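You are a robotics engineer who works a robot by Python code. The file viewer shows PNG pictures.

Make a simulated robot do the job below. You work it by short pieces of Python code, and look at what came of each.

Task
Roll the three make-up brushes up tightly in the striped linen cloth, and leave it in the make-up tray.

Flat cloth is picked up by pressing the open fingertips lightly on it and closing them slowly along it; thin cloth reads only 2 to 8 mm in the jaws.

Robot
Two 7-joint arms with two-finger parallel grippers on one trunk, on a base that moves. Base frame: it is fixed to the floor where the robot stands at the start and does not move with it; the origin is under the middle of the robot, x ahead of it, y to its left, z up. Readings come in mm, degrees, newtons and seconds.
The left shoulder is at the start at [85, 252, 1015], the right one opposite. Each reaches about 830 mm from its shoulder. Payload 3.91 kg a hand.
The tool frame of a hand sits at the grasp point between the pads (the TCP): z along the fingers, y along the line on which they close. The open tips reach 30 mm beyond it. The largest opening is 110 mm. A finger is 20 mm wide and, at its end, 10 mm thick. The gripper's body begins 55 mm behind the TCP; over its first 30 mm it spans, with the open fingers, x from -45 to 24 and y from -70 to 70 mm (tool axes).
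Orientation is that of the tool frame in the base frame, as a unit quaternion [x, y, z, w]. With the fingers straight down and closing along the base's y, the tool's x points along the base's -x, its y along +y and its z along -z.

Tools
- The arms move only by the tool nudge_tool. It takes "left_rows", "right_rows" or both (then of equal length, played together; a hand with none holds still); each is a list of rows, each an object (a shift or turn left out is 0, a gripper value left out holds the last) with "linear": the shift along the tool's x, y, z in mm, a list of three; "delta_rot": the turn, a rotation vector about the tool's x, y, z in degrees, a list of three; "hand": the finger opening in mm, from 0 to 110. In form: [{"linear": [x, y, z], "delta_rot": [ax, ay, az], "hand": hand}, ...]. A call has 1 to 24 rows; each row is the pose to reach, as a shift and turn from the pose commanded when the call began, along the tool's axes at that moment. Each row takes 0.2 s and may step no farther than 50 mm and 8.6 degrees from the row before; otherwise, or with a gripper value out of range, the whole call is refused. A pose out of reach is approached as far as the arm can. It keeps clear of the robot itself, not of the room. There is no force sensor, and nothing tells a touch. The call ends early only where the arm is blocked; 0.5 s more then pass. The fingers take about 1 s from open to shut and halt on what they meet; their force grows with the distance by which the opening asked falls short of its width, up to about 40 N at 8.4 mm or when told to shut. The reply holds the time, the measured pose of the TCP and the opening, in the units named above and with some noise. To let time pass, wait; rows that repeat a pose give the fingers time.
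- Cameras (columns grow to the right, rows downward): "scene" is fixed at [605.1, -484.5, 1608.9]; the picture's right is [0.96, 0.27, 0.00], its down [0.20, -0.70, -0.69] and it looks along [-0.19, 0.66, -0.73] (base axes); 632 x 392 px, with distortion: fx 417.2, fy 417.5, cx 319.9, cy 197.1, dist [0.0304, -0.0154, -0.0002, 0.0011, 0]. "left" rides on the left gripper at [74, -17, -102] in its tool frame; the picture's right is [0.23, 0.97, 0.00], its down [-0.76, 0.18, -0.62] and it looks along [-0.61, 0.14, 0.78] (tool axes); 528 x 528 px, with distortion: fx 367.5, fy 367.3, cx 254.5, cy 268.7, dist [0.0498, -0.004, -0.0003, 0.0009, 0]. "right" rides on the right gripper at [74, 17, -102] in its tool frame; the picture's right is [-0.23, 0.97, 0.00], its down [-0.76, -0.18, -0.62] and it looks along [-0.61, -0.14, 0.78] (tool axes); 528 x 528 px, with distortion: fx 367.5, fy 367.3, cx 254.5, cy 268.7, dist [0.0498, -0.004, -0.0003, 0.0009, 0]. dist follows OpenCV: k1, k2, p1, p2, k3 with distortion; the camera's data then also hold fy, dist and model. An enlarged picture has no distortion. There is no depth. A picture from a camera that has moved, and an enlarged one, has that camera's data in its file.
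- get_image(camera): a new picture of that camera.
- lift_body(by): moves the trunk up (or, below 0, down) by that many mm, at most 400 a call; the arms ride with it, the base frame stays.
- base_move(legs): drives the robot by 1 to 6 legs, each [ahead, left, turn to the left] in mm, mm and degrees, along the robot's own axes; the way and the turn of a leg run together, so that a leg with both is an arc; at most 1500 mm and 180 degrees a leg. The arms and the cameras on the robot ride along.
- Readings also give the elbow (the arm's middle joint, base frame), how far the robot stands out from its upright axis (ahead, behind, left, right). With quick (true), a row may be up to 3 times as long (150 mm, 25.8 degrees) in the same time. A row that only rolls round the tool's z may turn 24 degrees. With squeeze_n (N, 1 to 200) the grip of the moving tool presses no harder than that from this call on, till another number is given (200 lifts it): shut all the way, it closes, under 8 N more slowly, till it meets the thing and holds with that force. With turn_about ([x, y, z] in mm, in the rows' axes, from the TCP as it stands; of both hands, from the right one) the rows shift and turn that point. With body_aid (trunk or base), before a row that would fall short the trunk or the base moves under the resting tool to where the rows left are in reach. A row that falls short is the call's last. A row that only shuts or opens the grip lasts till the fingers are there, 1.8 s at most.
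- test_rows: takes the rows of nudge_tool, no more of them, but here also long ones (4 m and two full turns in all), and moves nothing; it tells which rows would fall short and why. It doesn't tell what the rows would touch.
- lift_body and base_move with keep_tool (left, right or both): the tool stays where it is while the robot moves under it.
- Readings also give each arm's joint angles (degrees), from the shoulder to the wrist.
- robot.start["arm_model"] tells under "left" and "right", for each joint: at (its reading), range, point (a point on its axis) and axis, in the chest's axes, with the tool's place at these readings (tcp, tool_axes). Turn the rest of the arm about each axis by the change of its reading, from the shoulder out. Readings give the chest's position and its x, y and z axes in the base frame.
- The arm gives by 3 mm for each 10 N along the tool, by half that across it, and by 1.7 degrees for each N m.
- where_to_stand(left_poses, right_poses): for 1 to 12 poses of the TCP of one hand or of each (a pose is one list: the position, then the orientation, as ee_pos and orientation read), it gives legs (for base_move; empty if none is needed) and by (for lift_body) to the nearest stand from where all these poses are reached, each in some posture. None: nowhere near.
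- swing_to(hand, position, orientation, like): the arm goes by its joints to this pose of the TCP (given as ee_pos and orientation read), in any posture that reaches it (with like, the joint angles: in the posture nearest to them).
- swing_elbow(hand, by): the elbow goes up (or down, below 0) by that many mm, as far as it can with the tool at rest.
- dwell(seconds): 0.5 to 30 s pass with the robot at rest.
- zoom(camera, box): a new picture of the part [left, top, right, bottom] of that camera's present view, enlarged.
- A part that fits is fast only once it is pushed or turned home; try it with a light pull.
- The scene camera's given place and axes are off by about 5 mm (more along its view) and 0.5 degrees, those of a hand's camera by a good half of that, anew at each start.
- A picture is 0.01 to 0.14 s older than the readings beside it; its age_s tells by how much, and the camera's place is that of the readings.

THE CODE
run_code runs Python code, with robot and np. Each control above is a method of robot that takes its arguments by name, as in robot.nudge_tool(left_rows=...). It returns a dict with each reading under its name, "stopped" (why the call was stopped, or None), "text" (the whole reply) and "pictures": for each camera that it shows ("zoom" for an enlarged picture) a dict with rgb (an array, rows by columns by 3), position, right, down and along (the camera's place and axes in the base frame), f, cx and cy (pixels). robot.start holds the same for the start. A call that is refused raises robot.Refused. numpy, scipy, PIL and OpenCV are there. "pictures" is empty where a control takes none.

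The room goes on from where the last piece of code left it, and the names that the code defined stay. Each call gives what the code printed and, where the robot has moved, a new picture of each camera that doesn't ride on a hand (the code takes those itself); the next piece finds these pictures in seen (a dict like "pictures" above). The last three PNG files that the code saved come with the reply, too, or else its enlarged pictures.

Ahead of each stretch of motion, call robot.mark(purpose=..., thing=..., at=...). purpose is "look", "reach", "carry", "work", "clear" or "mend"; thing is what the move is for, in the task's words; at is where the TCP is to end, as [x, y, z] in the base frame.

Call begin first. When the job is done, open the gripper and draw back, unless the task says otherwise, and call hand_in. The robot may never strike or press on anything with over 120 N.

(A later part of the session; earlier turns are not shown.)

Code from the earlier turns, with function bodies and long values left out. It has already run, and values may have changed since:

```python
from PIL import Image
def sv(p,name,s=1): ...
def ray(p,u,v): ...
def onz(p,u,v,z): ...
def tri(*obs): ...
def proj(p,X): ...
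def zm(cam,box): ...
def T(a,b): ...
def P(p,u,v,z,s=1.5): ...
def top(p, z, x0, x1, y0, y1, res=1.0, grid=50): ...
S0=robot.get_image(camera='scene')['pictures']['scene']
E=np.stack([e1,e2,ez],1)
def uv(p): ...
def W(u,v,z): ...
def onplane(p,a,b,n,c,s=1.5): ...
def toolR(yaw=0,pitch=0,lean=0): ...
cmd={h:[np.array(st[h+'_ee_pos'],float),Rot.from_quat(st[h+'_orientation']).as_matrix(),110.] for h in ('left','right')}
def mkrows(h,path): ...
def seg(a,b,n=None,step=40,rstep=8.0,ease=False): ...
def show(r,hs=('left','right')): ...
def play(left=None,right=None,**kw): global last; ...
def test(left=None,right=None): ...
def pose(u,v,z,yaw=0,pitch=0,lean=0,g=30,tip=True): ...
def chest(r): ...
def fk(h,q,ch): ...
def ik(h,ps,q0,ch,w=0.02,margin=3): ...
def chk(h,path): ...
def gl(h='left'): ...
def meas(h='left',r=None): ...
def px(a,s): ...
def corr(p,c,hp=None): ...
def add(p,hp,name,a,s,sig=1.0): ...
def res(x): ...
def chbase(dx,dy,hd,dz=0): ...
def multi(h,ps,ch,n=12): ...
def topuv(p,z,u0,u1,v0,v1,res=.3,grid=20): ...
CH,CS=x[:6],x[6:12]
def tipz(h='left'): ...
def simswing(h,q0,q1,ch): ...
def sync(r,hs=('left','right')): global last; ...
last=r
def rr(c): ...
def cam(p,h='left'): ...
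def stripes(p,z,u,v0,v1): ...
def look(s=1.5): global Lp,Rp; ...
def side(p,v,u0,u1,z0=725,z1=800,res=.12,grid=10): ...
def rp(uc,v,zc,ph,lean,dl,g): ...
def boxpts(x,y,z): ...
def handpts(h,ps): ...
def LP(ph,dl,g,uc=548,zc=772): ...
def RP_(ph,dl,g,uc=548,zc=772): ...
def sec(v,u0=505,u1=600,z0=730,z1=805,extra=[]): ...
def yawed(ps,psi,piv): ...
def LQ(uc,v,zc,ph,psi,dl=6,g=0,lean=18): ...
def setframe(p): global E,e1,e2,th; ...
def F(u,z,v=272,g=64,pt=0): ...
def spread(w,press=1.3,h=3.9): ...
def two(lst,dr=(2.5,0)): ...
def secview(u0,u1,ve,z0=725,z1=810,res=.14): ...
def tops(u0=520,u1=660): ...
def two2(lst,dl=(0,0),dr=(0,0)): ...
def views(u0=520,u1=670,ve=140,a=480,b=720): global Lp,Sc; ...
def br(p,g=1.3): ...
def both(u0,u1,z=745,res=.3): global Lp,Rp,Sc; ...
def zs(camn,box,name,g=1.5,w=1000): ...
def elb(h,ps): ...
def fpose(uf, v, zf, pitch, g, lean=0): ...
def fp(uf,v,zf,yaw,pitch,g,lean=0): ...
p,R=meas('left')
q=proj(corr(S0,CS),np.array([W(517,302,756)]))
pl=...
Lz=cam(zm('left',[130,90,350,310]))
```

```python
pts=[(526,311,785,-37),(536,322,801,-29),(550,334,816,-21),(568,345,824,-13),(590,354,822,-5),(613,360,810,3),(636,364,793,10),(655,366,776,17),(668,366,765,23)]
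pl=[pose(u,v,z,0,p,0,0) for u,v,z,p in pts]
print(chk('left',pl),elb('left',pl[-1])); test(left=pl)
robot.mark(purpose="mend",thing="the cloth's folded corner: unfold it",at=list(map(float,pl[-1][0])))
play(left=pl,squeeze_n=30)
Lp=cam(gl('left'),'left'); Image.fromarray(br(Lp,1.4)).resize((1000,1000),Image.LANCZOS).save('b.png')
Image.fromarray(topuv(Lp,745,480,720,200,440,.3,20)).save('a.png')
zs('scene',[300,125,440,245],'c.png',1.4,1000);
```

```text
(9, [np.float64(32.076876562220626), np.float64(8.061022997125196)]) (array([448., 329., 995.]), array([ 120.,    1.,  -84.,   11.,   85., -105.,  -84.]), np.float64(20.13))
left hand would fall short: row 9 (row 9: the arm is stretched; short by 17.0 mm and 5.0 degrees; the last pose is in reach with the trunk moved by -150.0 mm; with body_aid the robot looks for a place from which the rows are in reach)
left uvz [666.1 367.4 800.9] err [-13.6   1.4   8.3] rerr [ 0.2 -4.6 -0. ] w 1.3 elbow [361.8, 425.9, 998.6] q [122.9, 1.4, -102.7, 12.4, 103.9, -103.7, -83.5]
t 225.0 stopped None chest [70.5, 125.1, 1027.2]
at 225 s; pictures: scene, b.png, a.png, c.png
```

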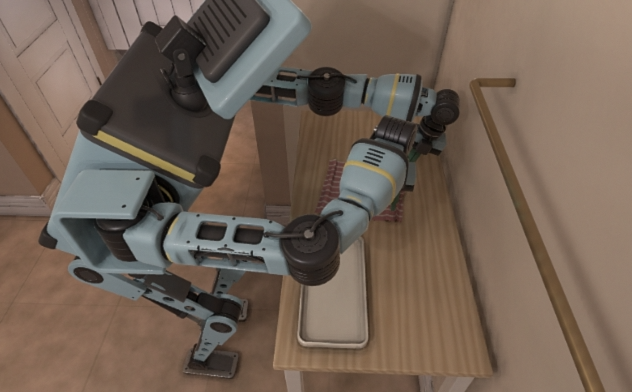

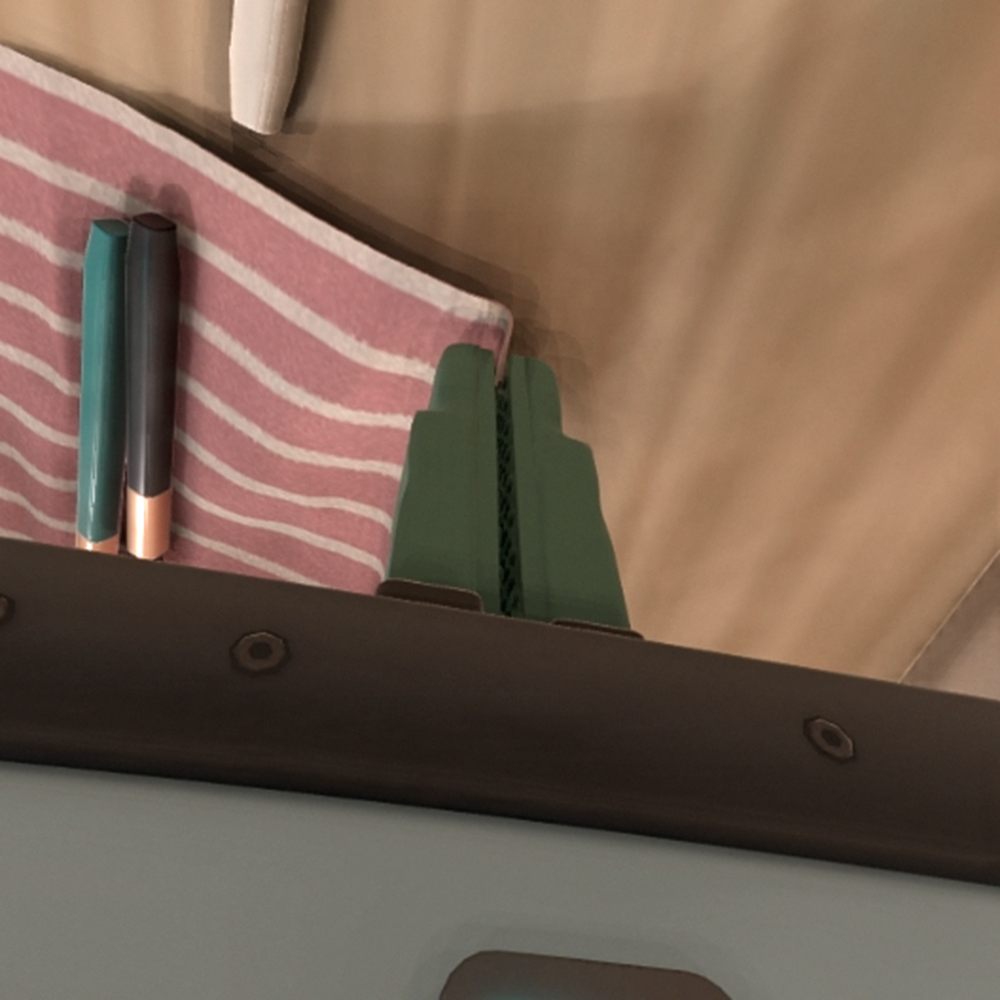

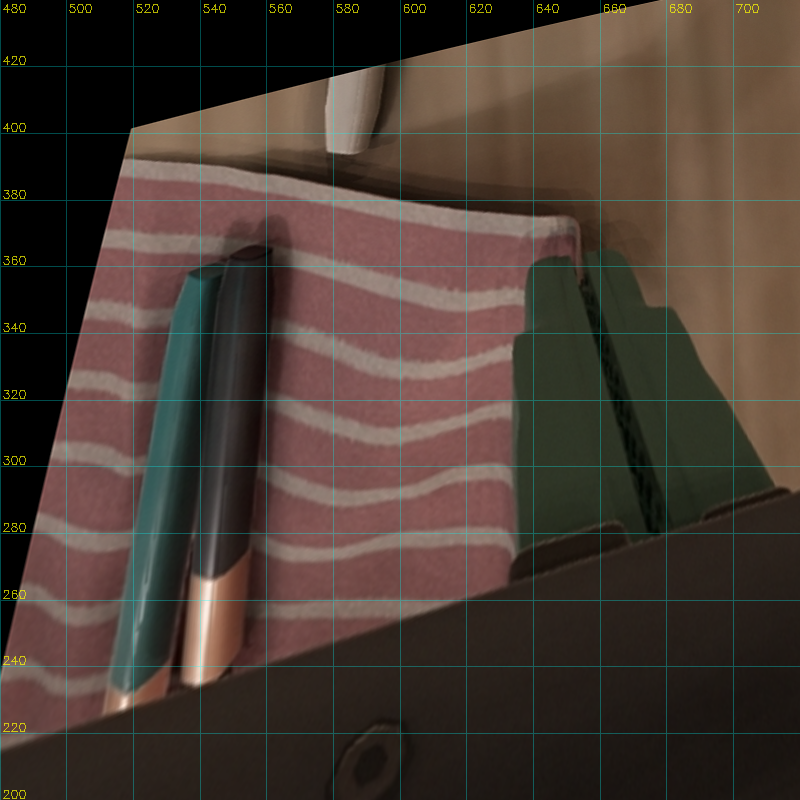

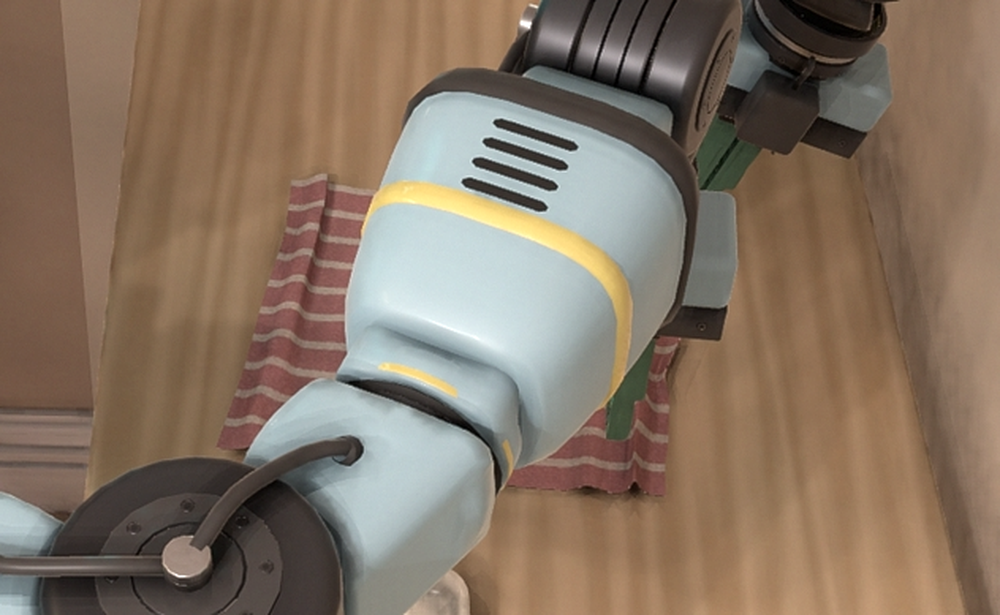

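```python
print(last['text']); print(tipz('left'))
```

```text
t: 225.0
left_ee_pos: [606.1, 459.7, 800.9]
left_orientation: [0.646, 0.747, -0.12, -0.106]
left_gripper_width: 1.3
left_joint angles: [122.9, 1.4, -102.7, 12.4, 103.9, -103.7, -83.5]
left_elbow: [361.8, 425.9, 998.6]
left hand out of reach, approached as far as the arm can: row 9 (row 9: the arm is stretched; short by 16.0 mm and 5.0 degrees)
right_ee_pos: [568.8, 205.3, 880.7]
right_orientation: [0.655, 0.756, 0.002, 0.002]
right_gripper_width: 30.1
right_joint angles: [126.1, 12.7, -82.3, 77.9, -90.6, 97.9, -20.3]
right_elbow: [475.3, -86.8, 1027.4]
left joints allow a turn about the tool's z of: [90.0, -260.0]
trunk travel left (down, up): [-277.0, 237.0]
robot x, y, heading: [1.5, 110.3, 12.8]
stands out: [777.0, 319.0, 313.0, 365.0]
chest position: [70.5, 125.1, 1027.2]
chest axes: [[0.8007, 0.1804, -0.5713], [-0.2199, 0.9755, -0.0002], [0.5573, 0.1257, 0.8208]]
[656.6 367.5 772.4]
at 225 s; pictures: none, as the robot has not moved
```

```python
print(robot.test_rows(left_rows=[{'linear':[0,0,0]}])['text'])
print(robot.test_rows(left_rows=[{'linear':[0,10,0]}])['text'])
```

```text
every row is in reach
left hand would fall short: row 1 (row 1: the arm is stretched; short by 10.0 mm and 0.0 degrees; the last pose is in reach with the trunk moved by -50.0 mm; with body_aid the robot looks for a place from which the rows are in reach)
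at 225 s; pictures: scene
```

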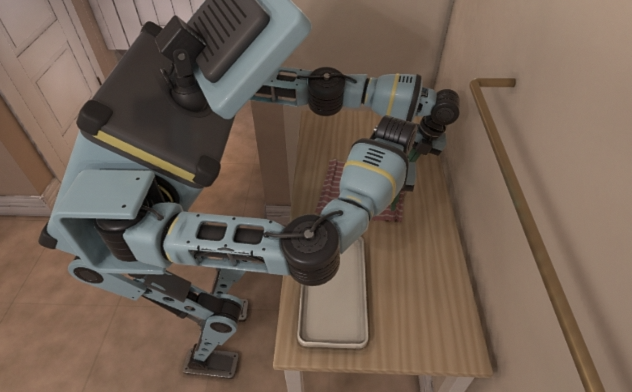

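```python
p,R=meas('left'); cmd['left']=[p-W(0,1.4,0),R,0]
pts=[(658,366,769,11,0),(659,366,765,4,0),(658,366,762,-3,0),(654,366,761,-10,0),(654,366,761,-10,22),(653,368,775,-8,26),(645,378,795,-3,28)]
pl=[pose(u,v,z,0,p,0,g) for u,v,z,p,g in pts]
print(chk('left',pl)); test(left=pl)
robot.mark(purpose="mend",thing="the cloth's corner: lay it down and let go",at=list(map(float,pl[-1][0])))
play(left=pl,squeeze_n=30)
Lp=cam(gl('left'),'left'); Image.fromarray(br(Lp,1.4)).resize((1000,1000),Image.LANCZOS).save('b.png')
Image.fromarray(topuv(Lp,742,480,720,200,460,.3,20)).save('a.png')
```

```text
(7, [np.float64(23.220712159325423), np.float64(7.419441227258294)])
every row is in reach
left uvz [643.8 380.8 825.5] err [0.4 2.8 0.5] rerr [ 0.  -0.   0.1] w 28.1 elbow [289.8, 586.8, 1044.6] q [131.6, 31.4, -101.6, 73.1, 96.1, -81.6, -53.4]
t 227.6 stopped None chest [70.4, 125.9, 1026.1]
at 228 s; pictures: scene, b.png, a.png
```

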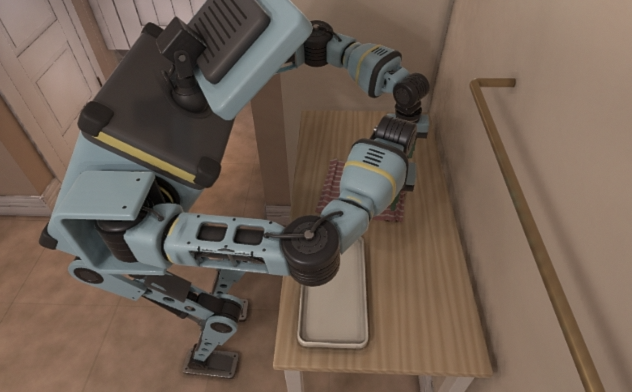

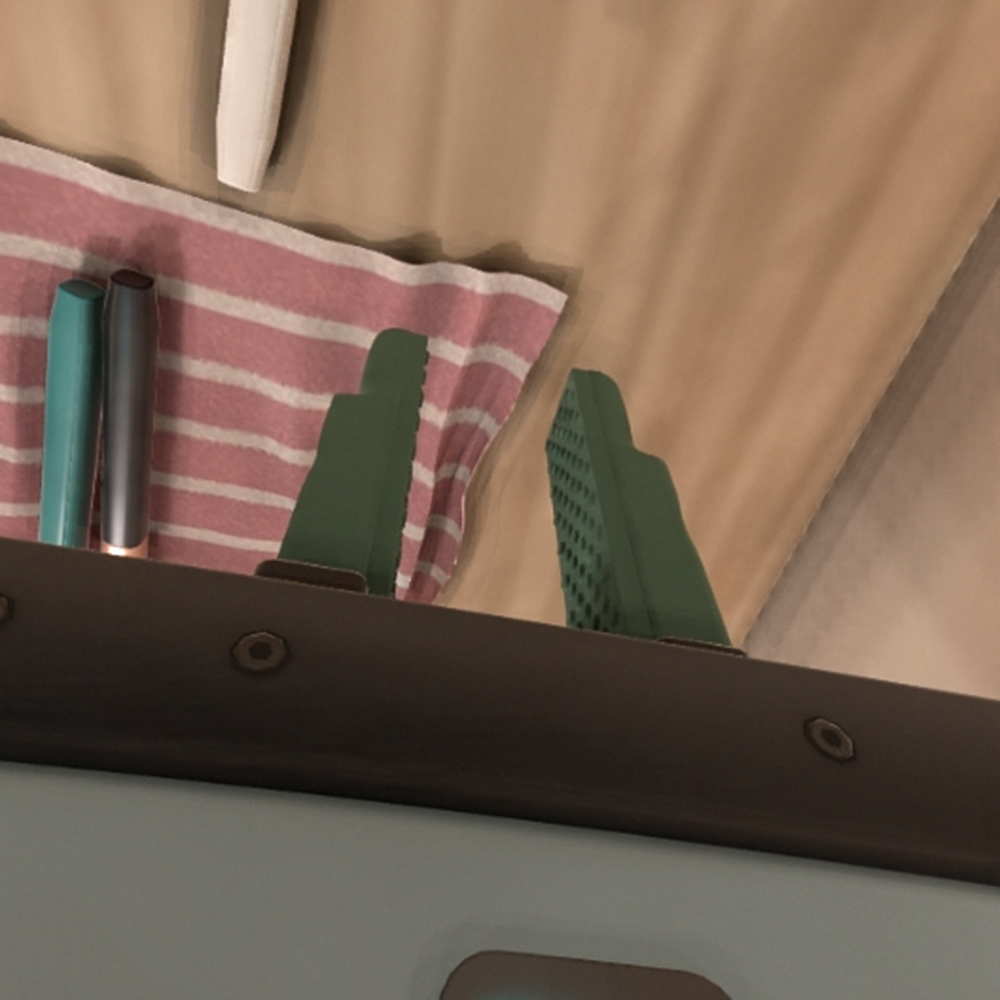

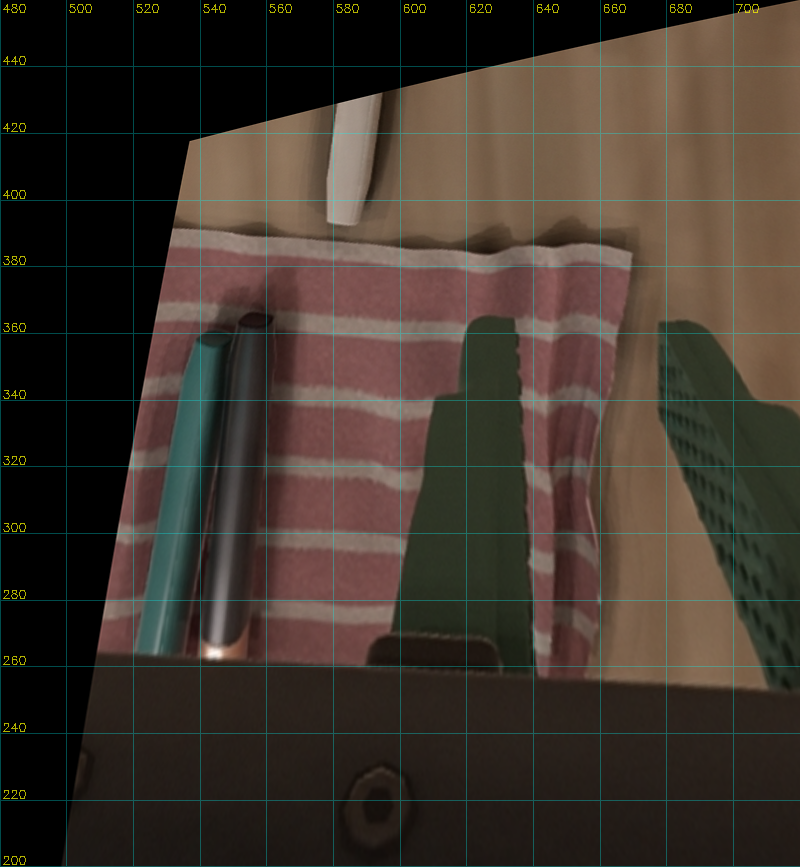

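```python
wp=W(594.5,473,0); wd=W(np.sin(np.radians(7.5)),np.cos(np.radians(7.5)),0)
setframe(-10)
print(uv(wp),np.degrees(np.arctan2(-(E.T@wd)[0],(E.T@wd)[1])),uv(cmd['left'][0]),uv(cmd['right'][0]))
Lflat=Lp
aL=list(cmd['left']); w=uv(wp)
P1=pose(w[0],w[1]-2,785,-2.5,0,0,30); P2=pose(w[0],w[1]-2,765,-2.5,0,0,30)
pl=seg(aL,P1,4,ease=True)+seg(P1,P2,1)
print(chk('left',pl),elb('left',P2)); test(left=pl)
robot.mark(purpose="reach",thing="the white brush",at=list(map(float,pose(w[0],w[1],741)[0])))
play(left=pl,squeeze_n=15)
Lp=cam(gl('left'),'left'); Image.fromarray(br(Lp,1.4)).resize((800,800),Image.LANCZOS).save('b.png')
Image.fromarray(topuv(Lp,744,490,610,420,620,.2,10)).save('a.png')
Image.fromarray(topuv(Lflat,742,440,680,280,480,.25,20)).save('c.png')
```

```text
[551. 523.   0.] -2.4999999999999996 [608.  432.6 825. ] [577.3 171.  880. ]
(5, [np.float64(36.315395042958684), np.float64(2.7764520602715335)]) (array([ 371.,  574., 1031.]), array([ 130.,   46., -104.,   83.,   95.,  -81.,  -66.]), np.float64(0.0))
every row is in reach
left uvz [550.7 522.8 793.3] err [-0.3  1.8 -1.7] rerr [-0.4 -0.1  0. ] w 29.4 elbow [228.0, 645.3, 1028.2] q [129.1, 46.2, -102.1, 82.3, 94.4, -81.3, -66.4]
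t 229.1 stopped None chest [70.1, 125.3, 1027.6]
at 229 s; pictures: scene, b.png, a.png, c.png
```

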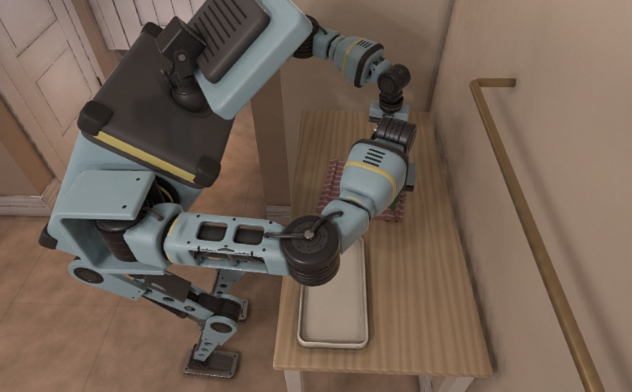

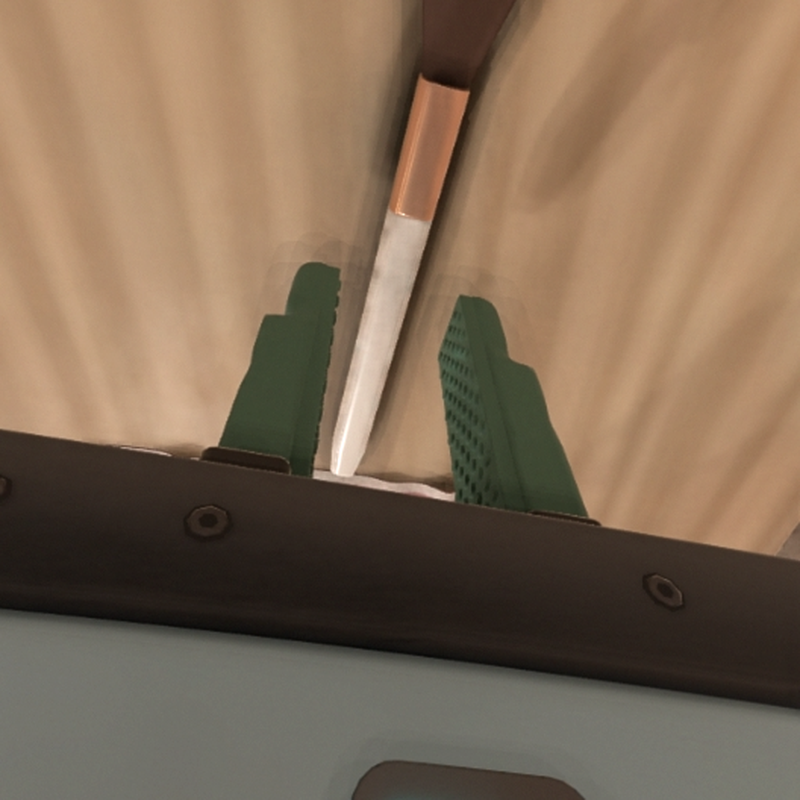

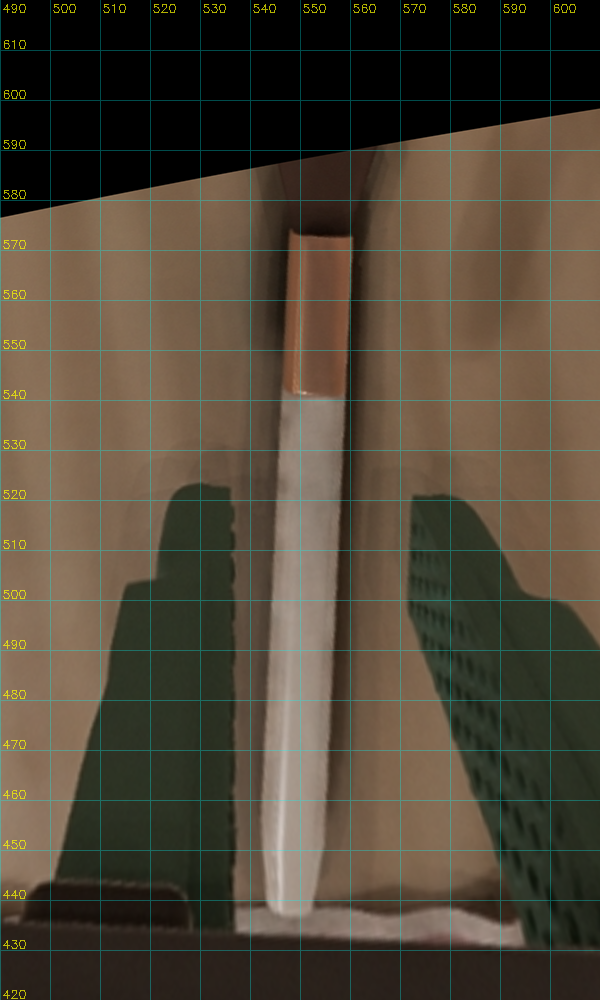

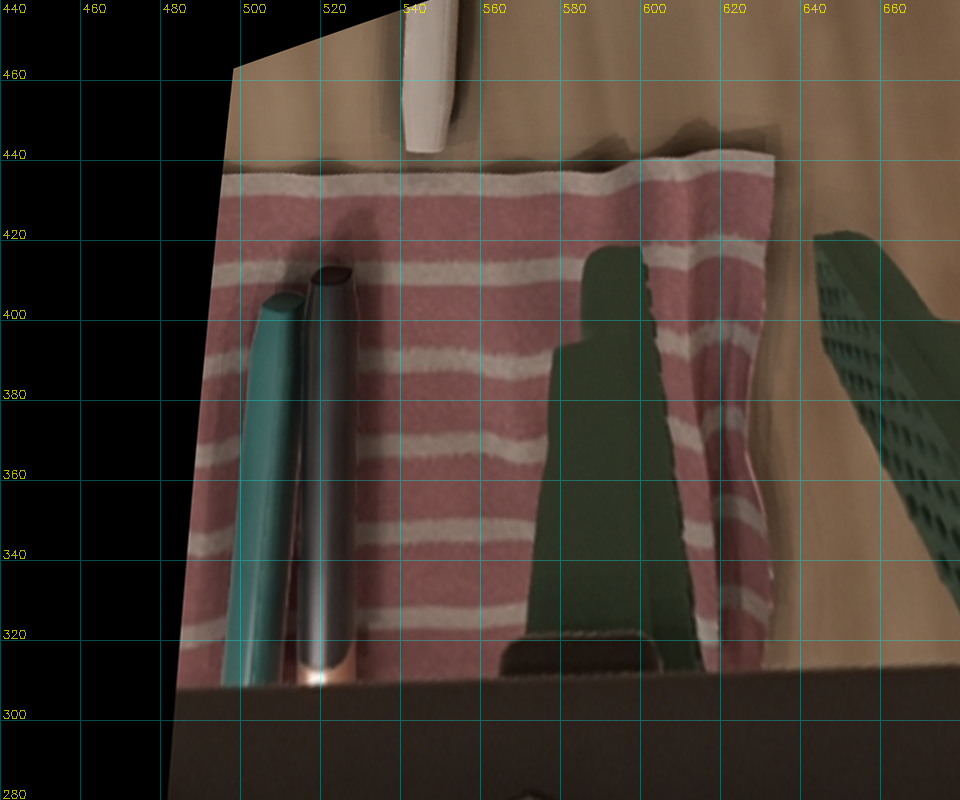

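```python
play(left=[pose(551.8,522,752,-2.6,0,0,24),pose(551.8,522,742,-2.6,0,0,20),pose(551.8,522,741.3,-2.6,0,0,0)],squeeze_n=15)
print(tipz('left'))
if last['left_gripper_width']>8:
    aL=list(cmd['left'])
    P1=pose(553,515,765,-2,0,0,0); P2=pose(568,350,775,0,0,0,0); P3=pose(569,326,756,0,0,0,0)
    pl=seg(aL,P1,2)+seg(P1,P2,5)+seg(P2,P3,2)
    robot.mark(purpose="carry",thing="the white brush",at=list(map(float,pose(569,326,744.5)[0])))
    play(left=pl,squeeze_n=15)
    Lp=cam(gl('left'),'left'); Image.fromarray(br(Lp,1.4)).resize((900,900),Image.LANCZOS).save('b.png')
    Image.fromarray(np.hstack([topuv(Lp,742,480,680,220,440,.3,20),topuv(Lp,759,480,680,220,440,.3,20)])).save('a.png')
```

```text
left uvz [552.4 523.4 770.4] err [ 0.6  1.4 -0.9] rerr [-0.2 -0.1  0.3] w 11.0 elbow [234.1, 642.5, 1020.2] q [126.8, 45.3, -103.4, 80.9, 93.6, -78.3, -66.9]
t 230.8 stopped None chest [69.0, 126.1, 1030.7]
[552.5 523.2 740.4]
left uvz [568.4 327.4 785.6] err [-0.6  1.4 -0.4] rerr [-0.1  0.1 -0.1] w 11.0 elbow [311.3, 550.4, 1024.6] q [127.8, 24.5, -101.4, 82.8, 93.9, -80.2, -41.6]
t 233.1 stopped None chest [70.5, 125.3, 1025.8]
at 233 s; pictures: scene, b.png, a.png
```

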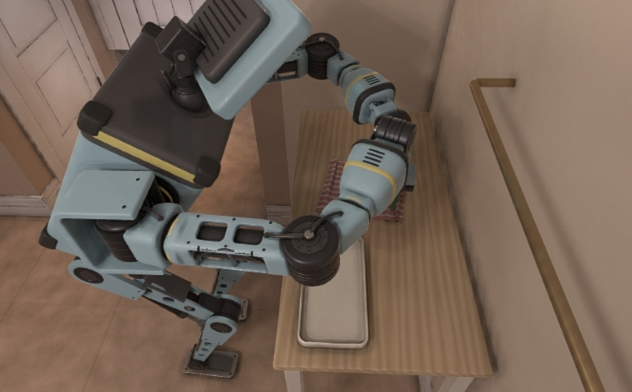

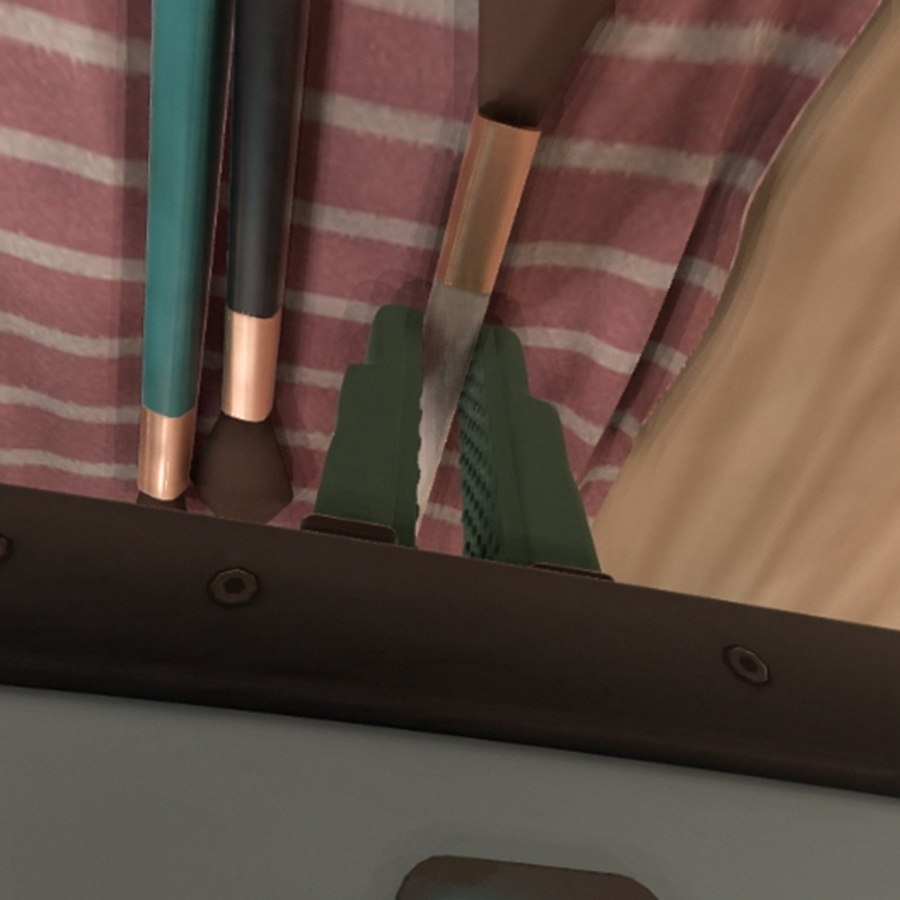

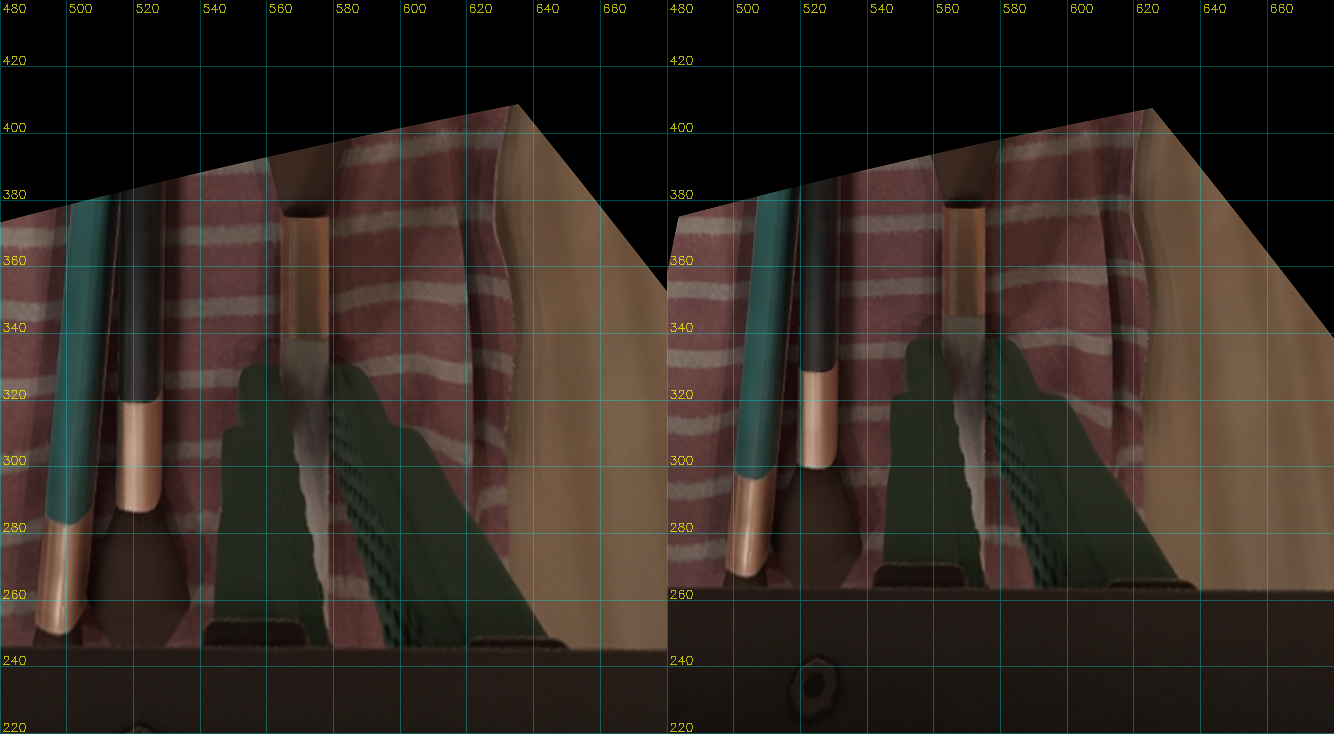

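```python
play(left=[pose(573,326,750,0,0,0,0),pose(574.5,326,744.6,0,0,0,0),pose(574.5,326,744.4,0,0,0,22)],squeeze_n=15)
aL=list(cmd['left'])
P1=pose(572,326,768,0,0,0,22); P2=pose(501,319,770,-3.5,0,0,18); P3=pose(501,319,760,-3.5,0,0,18)
robot.mark(purpose="reach",thing="the teal brush",at=list(map(float,pose(503,319,743)[0])))
play(left=seg(aL,P1,2)+seg(P1,P2,3)+seg(P2,P3,1),squeeze_n=15)
Lp=cam(gl('left'),'left'); Image.fromarray(br(Lp,1.4)).resize((900,900),Image.LANCZOS).save('b.png')
Image.fromarray(topuv(Lp,747,440,620,230,420,.2,10)).save('a.png')
```

```text
left uvz [574.  327.1 776. ] err [-0.5  1.1  1.6] rerr [-0.1 -0.1  0.1] w 22.1 elbow [315.1, 550.6, 1018.8] q [126.5, 23.6, -101.5, 80.7, 93.4, -79.6, -42.7]
t 234.0 stopped None chest [70.5, 125.4, 1025.9]
left uvz [500.9 321.6 790.4] err [-0.1  2.6  0.4] rerr [-0.1  0.1 -0.1] w 18.0 elbow [288.1, 586.4, 1032.9] q [129.3, 31.2, -102.3, 100.9, 92.0, -79.5, -33.9]
t 235.8 stopped None chest [68.6, 126.2, 1028.2]
at 236 s; pictures: scene, b.png, a.png
```

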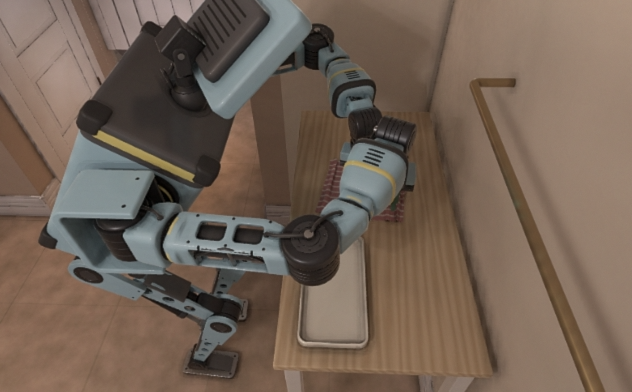

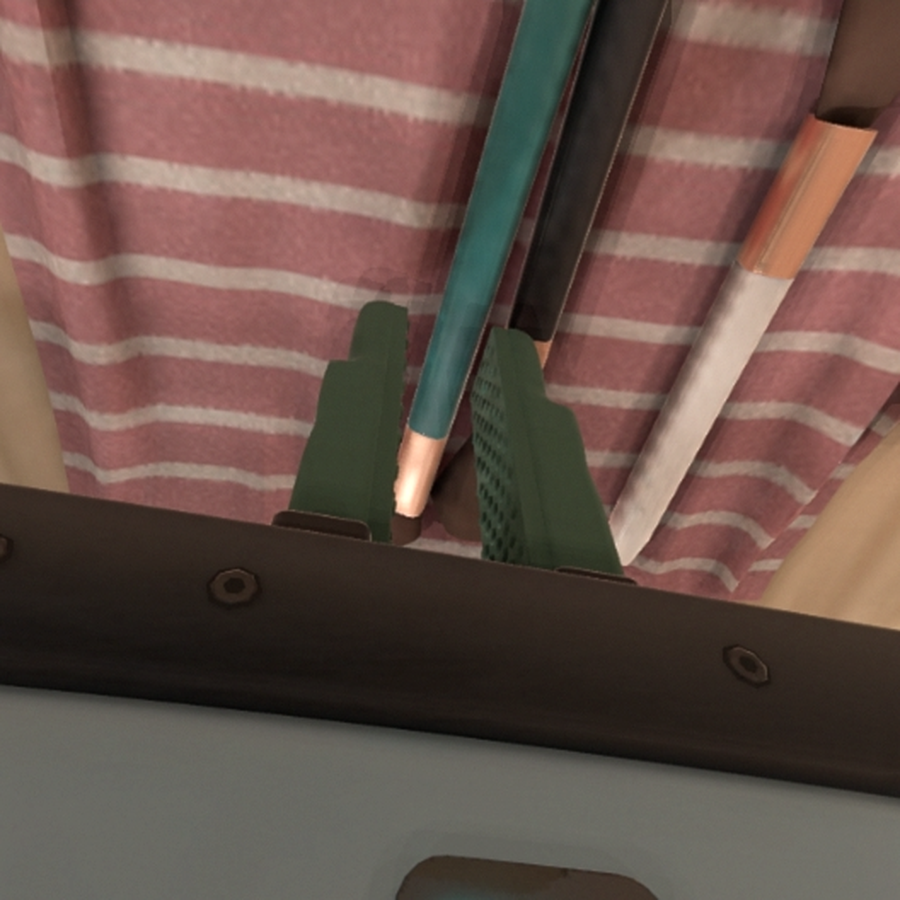

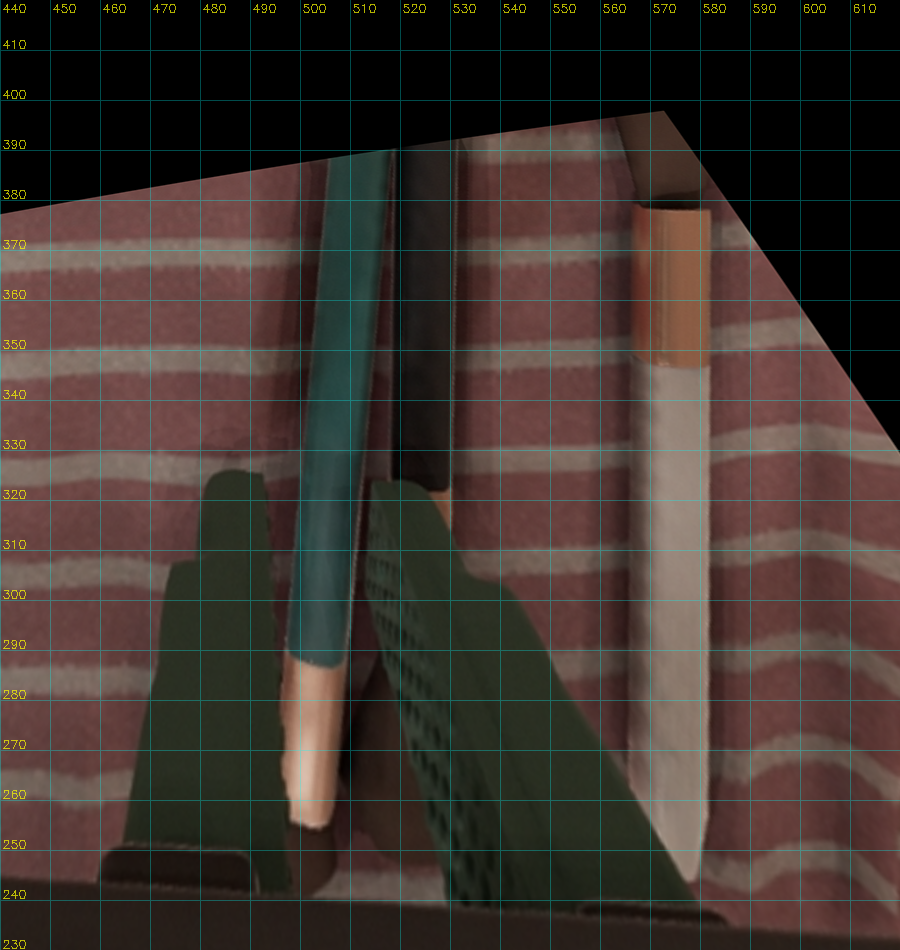

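```python
play(left=[pose(503.3,312,757,-4.5,0,0,16.5),pose(503.3,312,750,-4.5,0,0,16.5),pose(503.3,312,745.5,-4.5,0,0,16.5),pose(503.6,312,743.2,-4.5,0,0,16.5),pose(503.6,312,743.2,-4.5,0,0,0)],squeeze_n=15)
print(tipz('left'))
if last['left_gripper_width']>8:
    aL=list(cmd['left'])
    P1=pose(505,312,768,-4,0,0,0); P2=pose(558,315,772,0,0,0,0); P3=pose(560,315,760,0,0,0,0)
    robot.mark(purpose="carry",thing="the teal brush",at=list(map(float,pose(561,315,746)[0])))
    play(left=seg(aL,P1,2)+seg(P1,P2,3)+seg(P2,P3,1),squeeze_n=15)
Lp=cam(gl('left'),'left'); Image.fromarray(br(Lp,1.4)).resize((900,900),Image.LANCZOS).save('b.png')
Image.fromarray(np.hstack([topuv(Lp,747,500,620,230,420,.2,10),topuv(Lp,763,500,620,230,420,.2,10)])).save('a.png')
```

```text
left uvz [503.9 313.1 781.5] err [0.3 1.1 8.3] rerr [-0.2 -0.1 -0.1] w 0.0 elbow [294.5, 578.5, 1029.9] q [128.1, 29.8, -102.2, 99.7, 91.1, -78.9, -34.5]
t 237.4 stopped None chest [69.0, 125.3, 1028.8]
[503.9 313.  751.5]
at 237 s; pictures: scene, b.png, a.png
```

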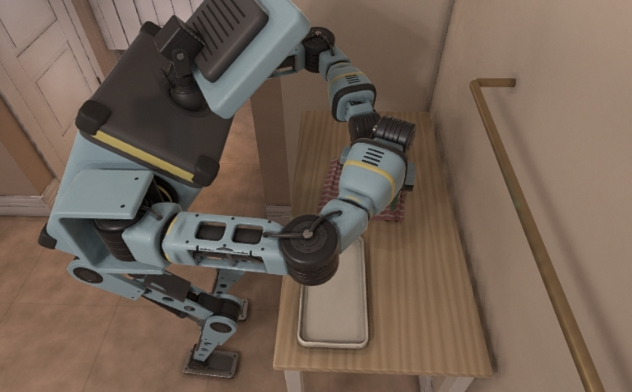

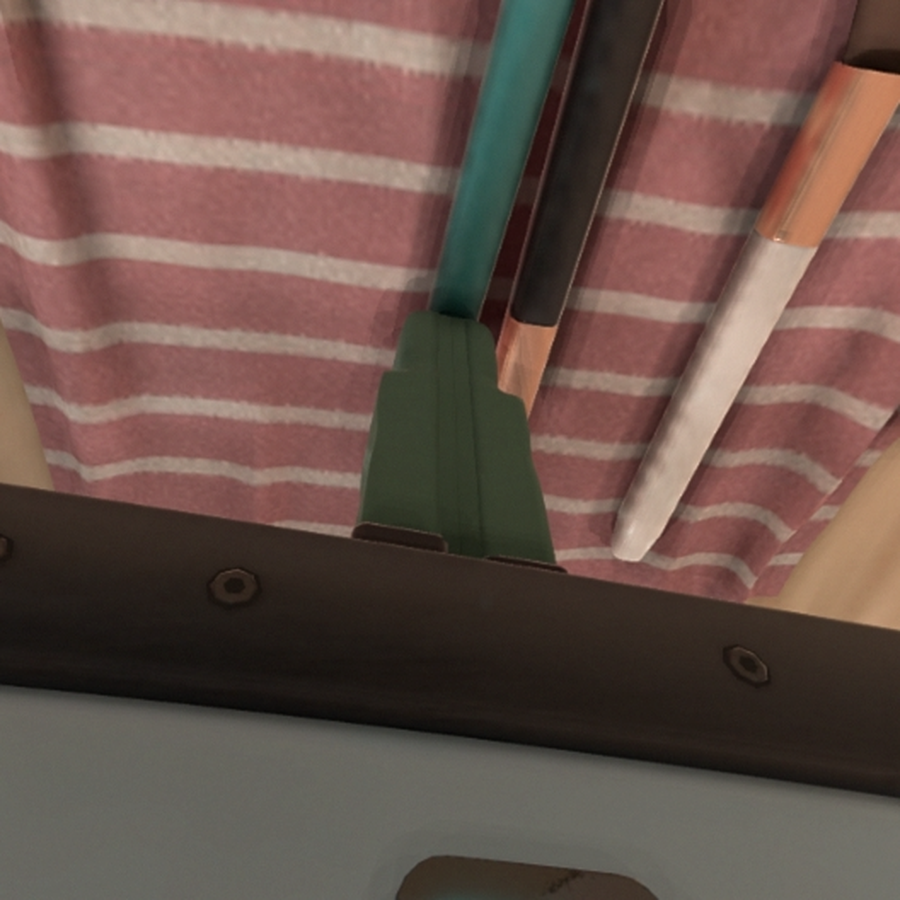

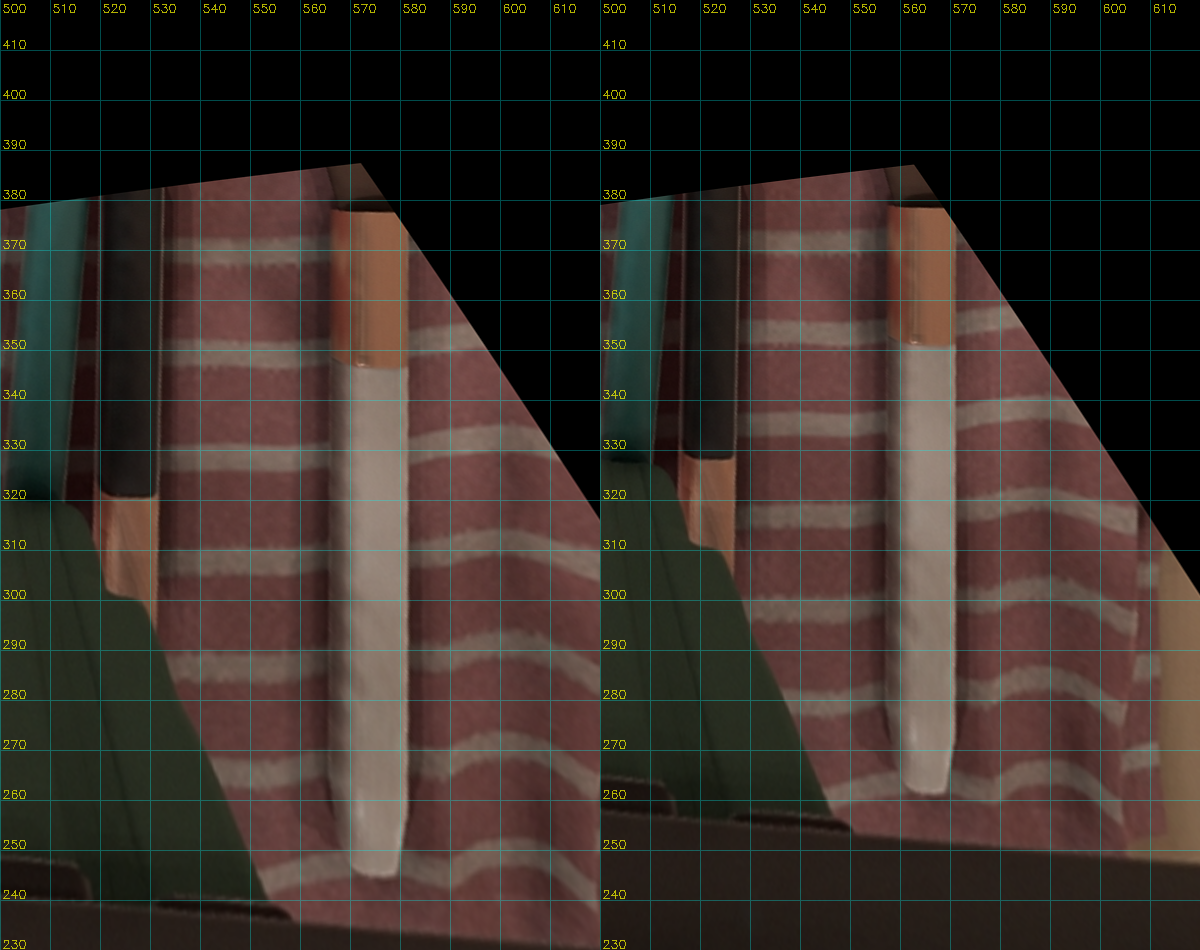

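```python
robot.mark(purpose="mend",thing="the teal brush: roll it clear of the black one",at=list(map(float,pose(498,312,760)[0])))
pl=[pose(503.6,312,749.5,-4.5,0,0,0),pose(501,312,751,-4.5,0,0,0),pose(497,312,751.5,-4.5,0,0,0),pose(492,312,751.5,-4.5,0,0,0),pose(491,312,757,-4.5,0,0,8),pose(496,313,762,-4.5,0,0,18)]
play(left=pl,squeeze_n=15)
Lp=cam(gl('left'),'left'); Image.fromarray(br(Lp,1.4)).resize((900,900),Image.LANCZOS).save('b.png')
Image.fromarray(topuv(Lp,747,440,620,230,420,.2,10)).save('a.png')
```

```text
left uvz [496.6 313.5 793.6] err [0.6 0.5 1.6] rerr [-0.2  0.  -0.1] w 18.3 elbow [287.6, 581.2, 1036.7] q [129.5, 30.9, -102.4, 101.9, 92.1, -79.3, -33.5]
t 239.1 stopped None chest [68.7, 124.5, 1029.9]
at 239 s; pictures: scene, b.png, a.png
```

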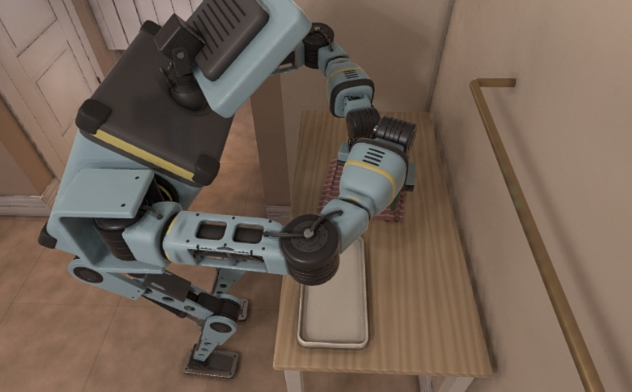

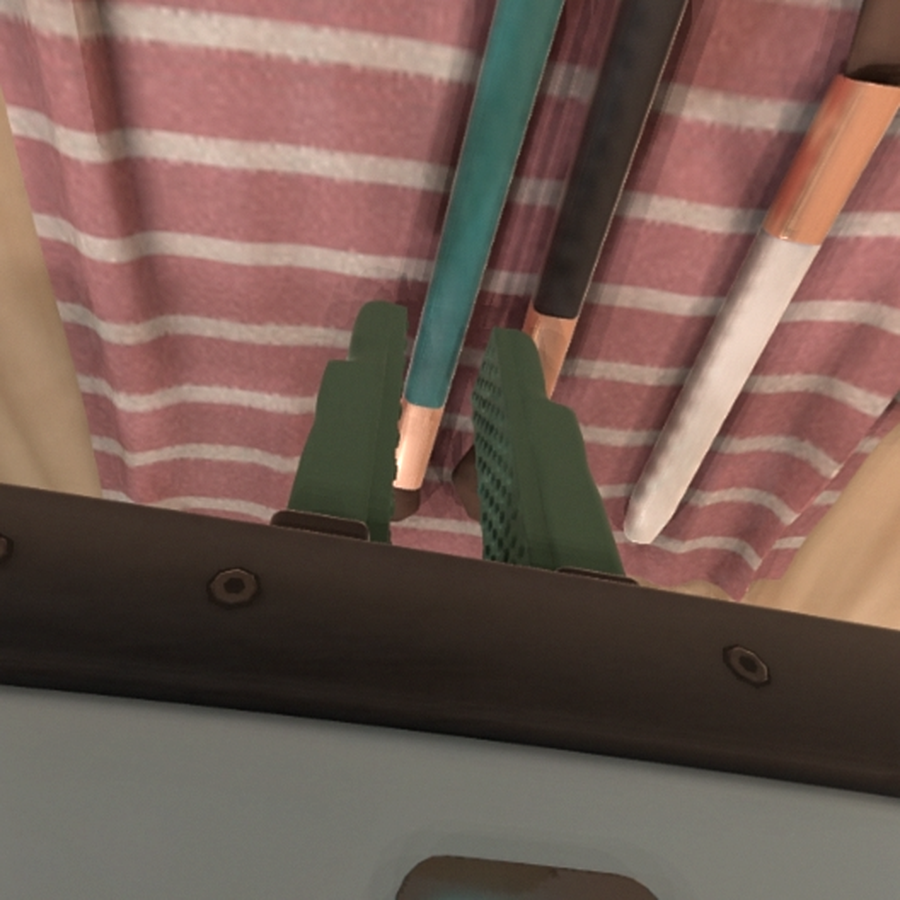

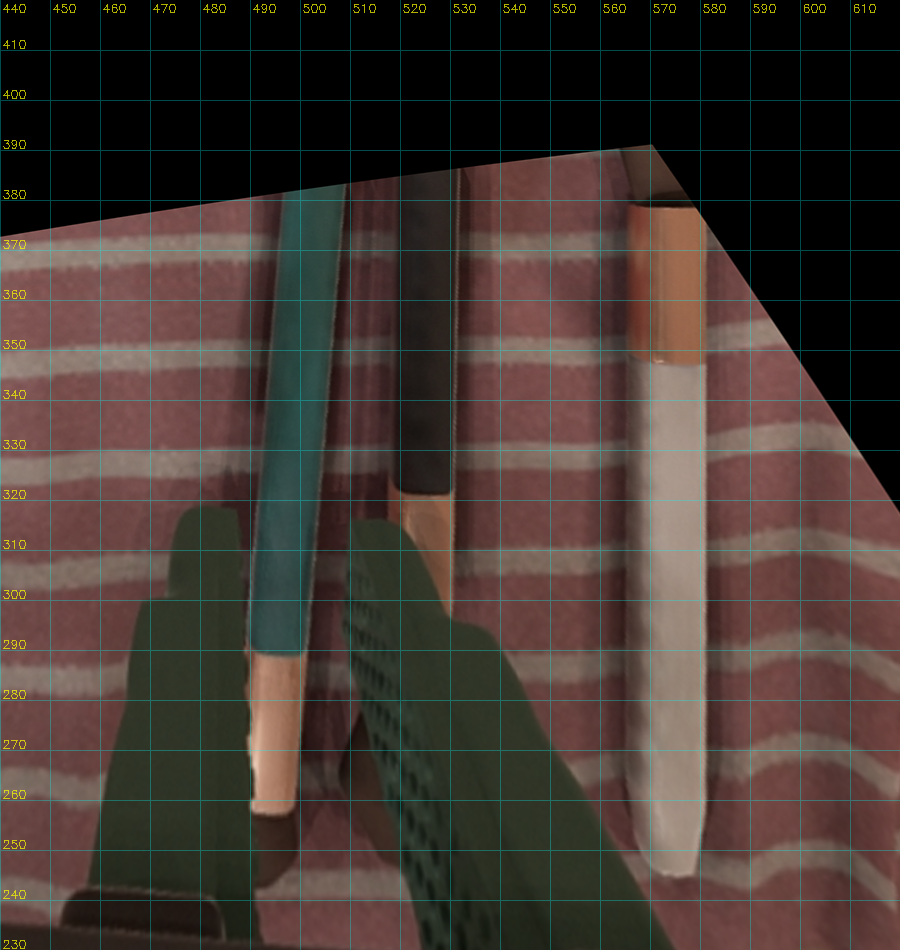

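```python
robot.mark(purpose="reach",thing="the teal brush",at=list(map(float,pose(497,322,743)[0])))
play(left=[pose(496.8,321,755,-4.5,0,0,17.5),pose(496.8,322,746,-4.5,0,0,17.5),pose(496.8,322,742.5,-4.5,0,0,17),pose(497,322,742.5,-4.5,0,0,0)],squeeze_n=15)
print(tipz('left'))
if last['left_gripper_width']>8:
    aL=list(cmd['left'])
    P1=pose(499,322,768,-4,0,0,0); P2=pose(558,324,772,0,0,0,0); P3=pose(560,324,760,0,0,0,0)
    robot.mark(purpose="carry",thing="the teal brush",at=list(map(float,pose(561,324,746)[0])))
    play(left=seg(aL,P1,2)+seg(P1,P2,3)+seg(P2,P3,1),squeeze_n=15)
Lp=cam(gl('left'),'left'); Image.fromarray(br(Lp,1.4)).resize((900,900),Image.LANCZOS).save('b.png')
Image.fromarray(np.hstack([topuv(Lp,747,500,620,230,420,.2,10),topuv(Lp,763,500,620,230,420,.2,10)])).save('a.png')
```

```text
left uvz [495.7 323.1 773.6] err [-1.3  1.1  1.1] rerr [-0.2  0.  -0.1] w 11.1 elbow [286.7, 587.1, 1028.4] q [127.5, 31.7, -103.2, 101.7, 90.0, -77.9, -34.3]
t 240.7 stopped None chest [68.7, 124.5, 1029.9]
[495.7 323.  743.6]
left uvz [560.1 326.4 791.7] err [0.1 2.4 1.7] rerr [-0.2 -0.2  0.1] w 11.0 elbow [309.7, 558.4, 1030.7] q [127.6, 25.5, -101.0, 85.2, 93.5, -80.3, -40.2]
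t 242.3 stopped None chest [68.6, 124.7, 1030.2]
at 242 s; pictures: scene, b.png, a.png
```

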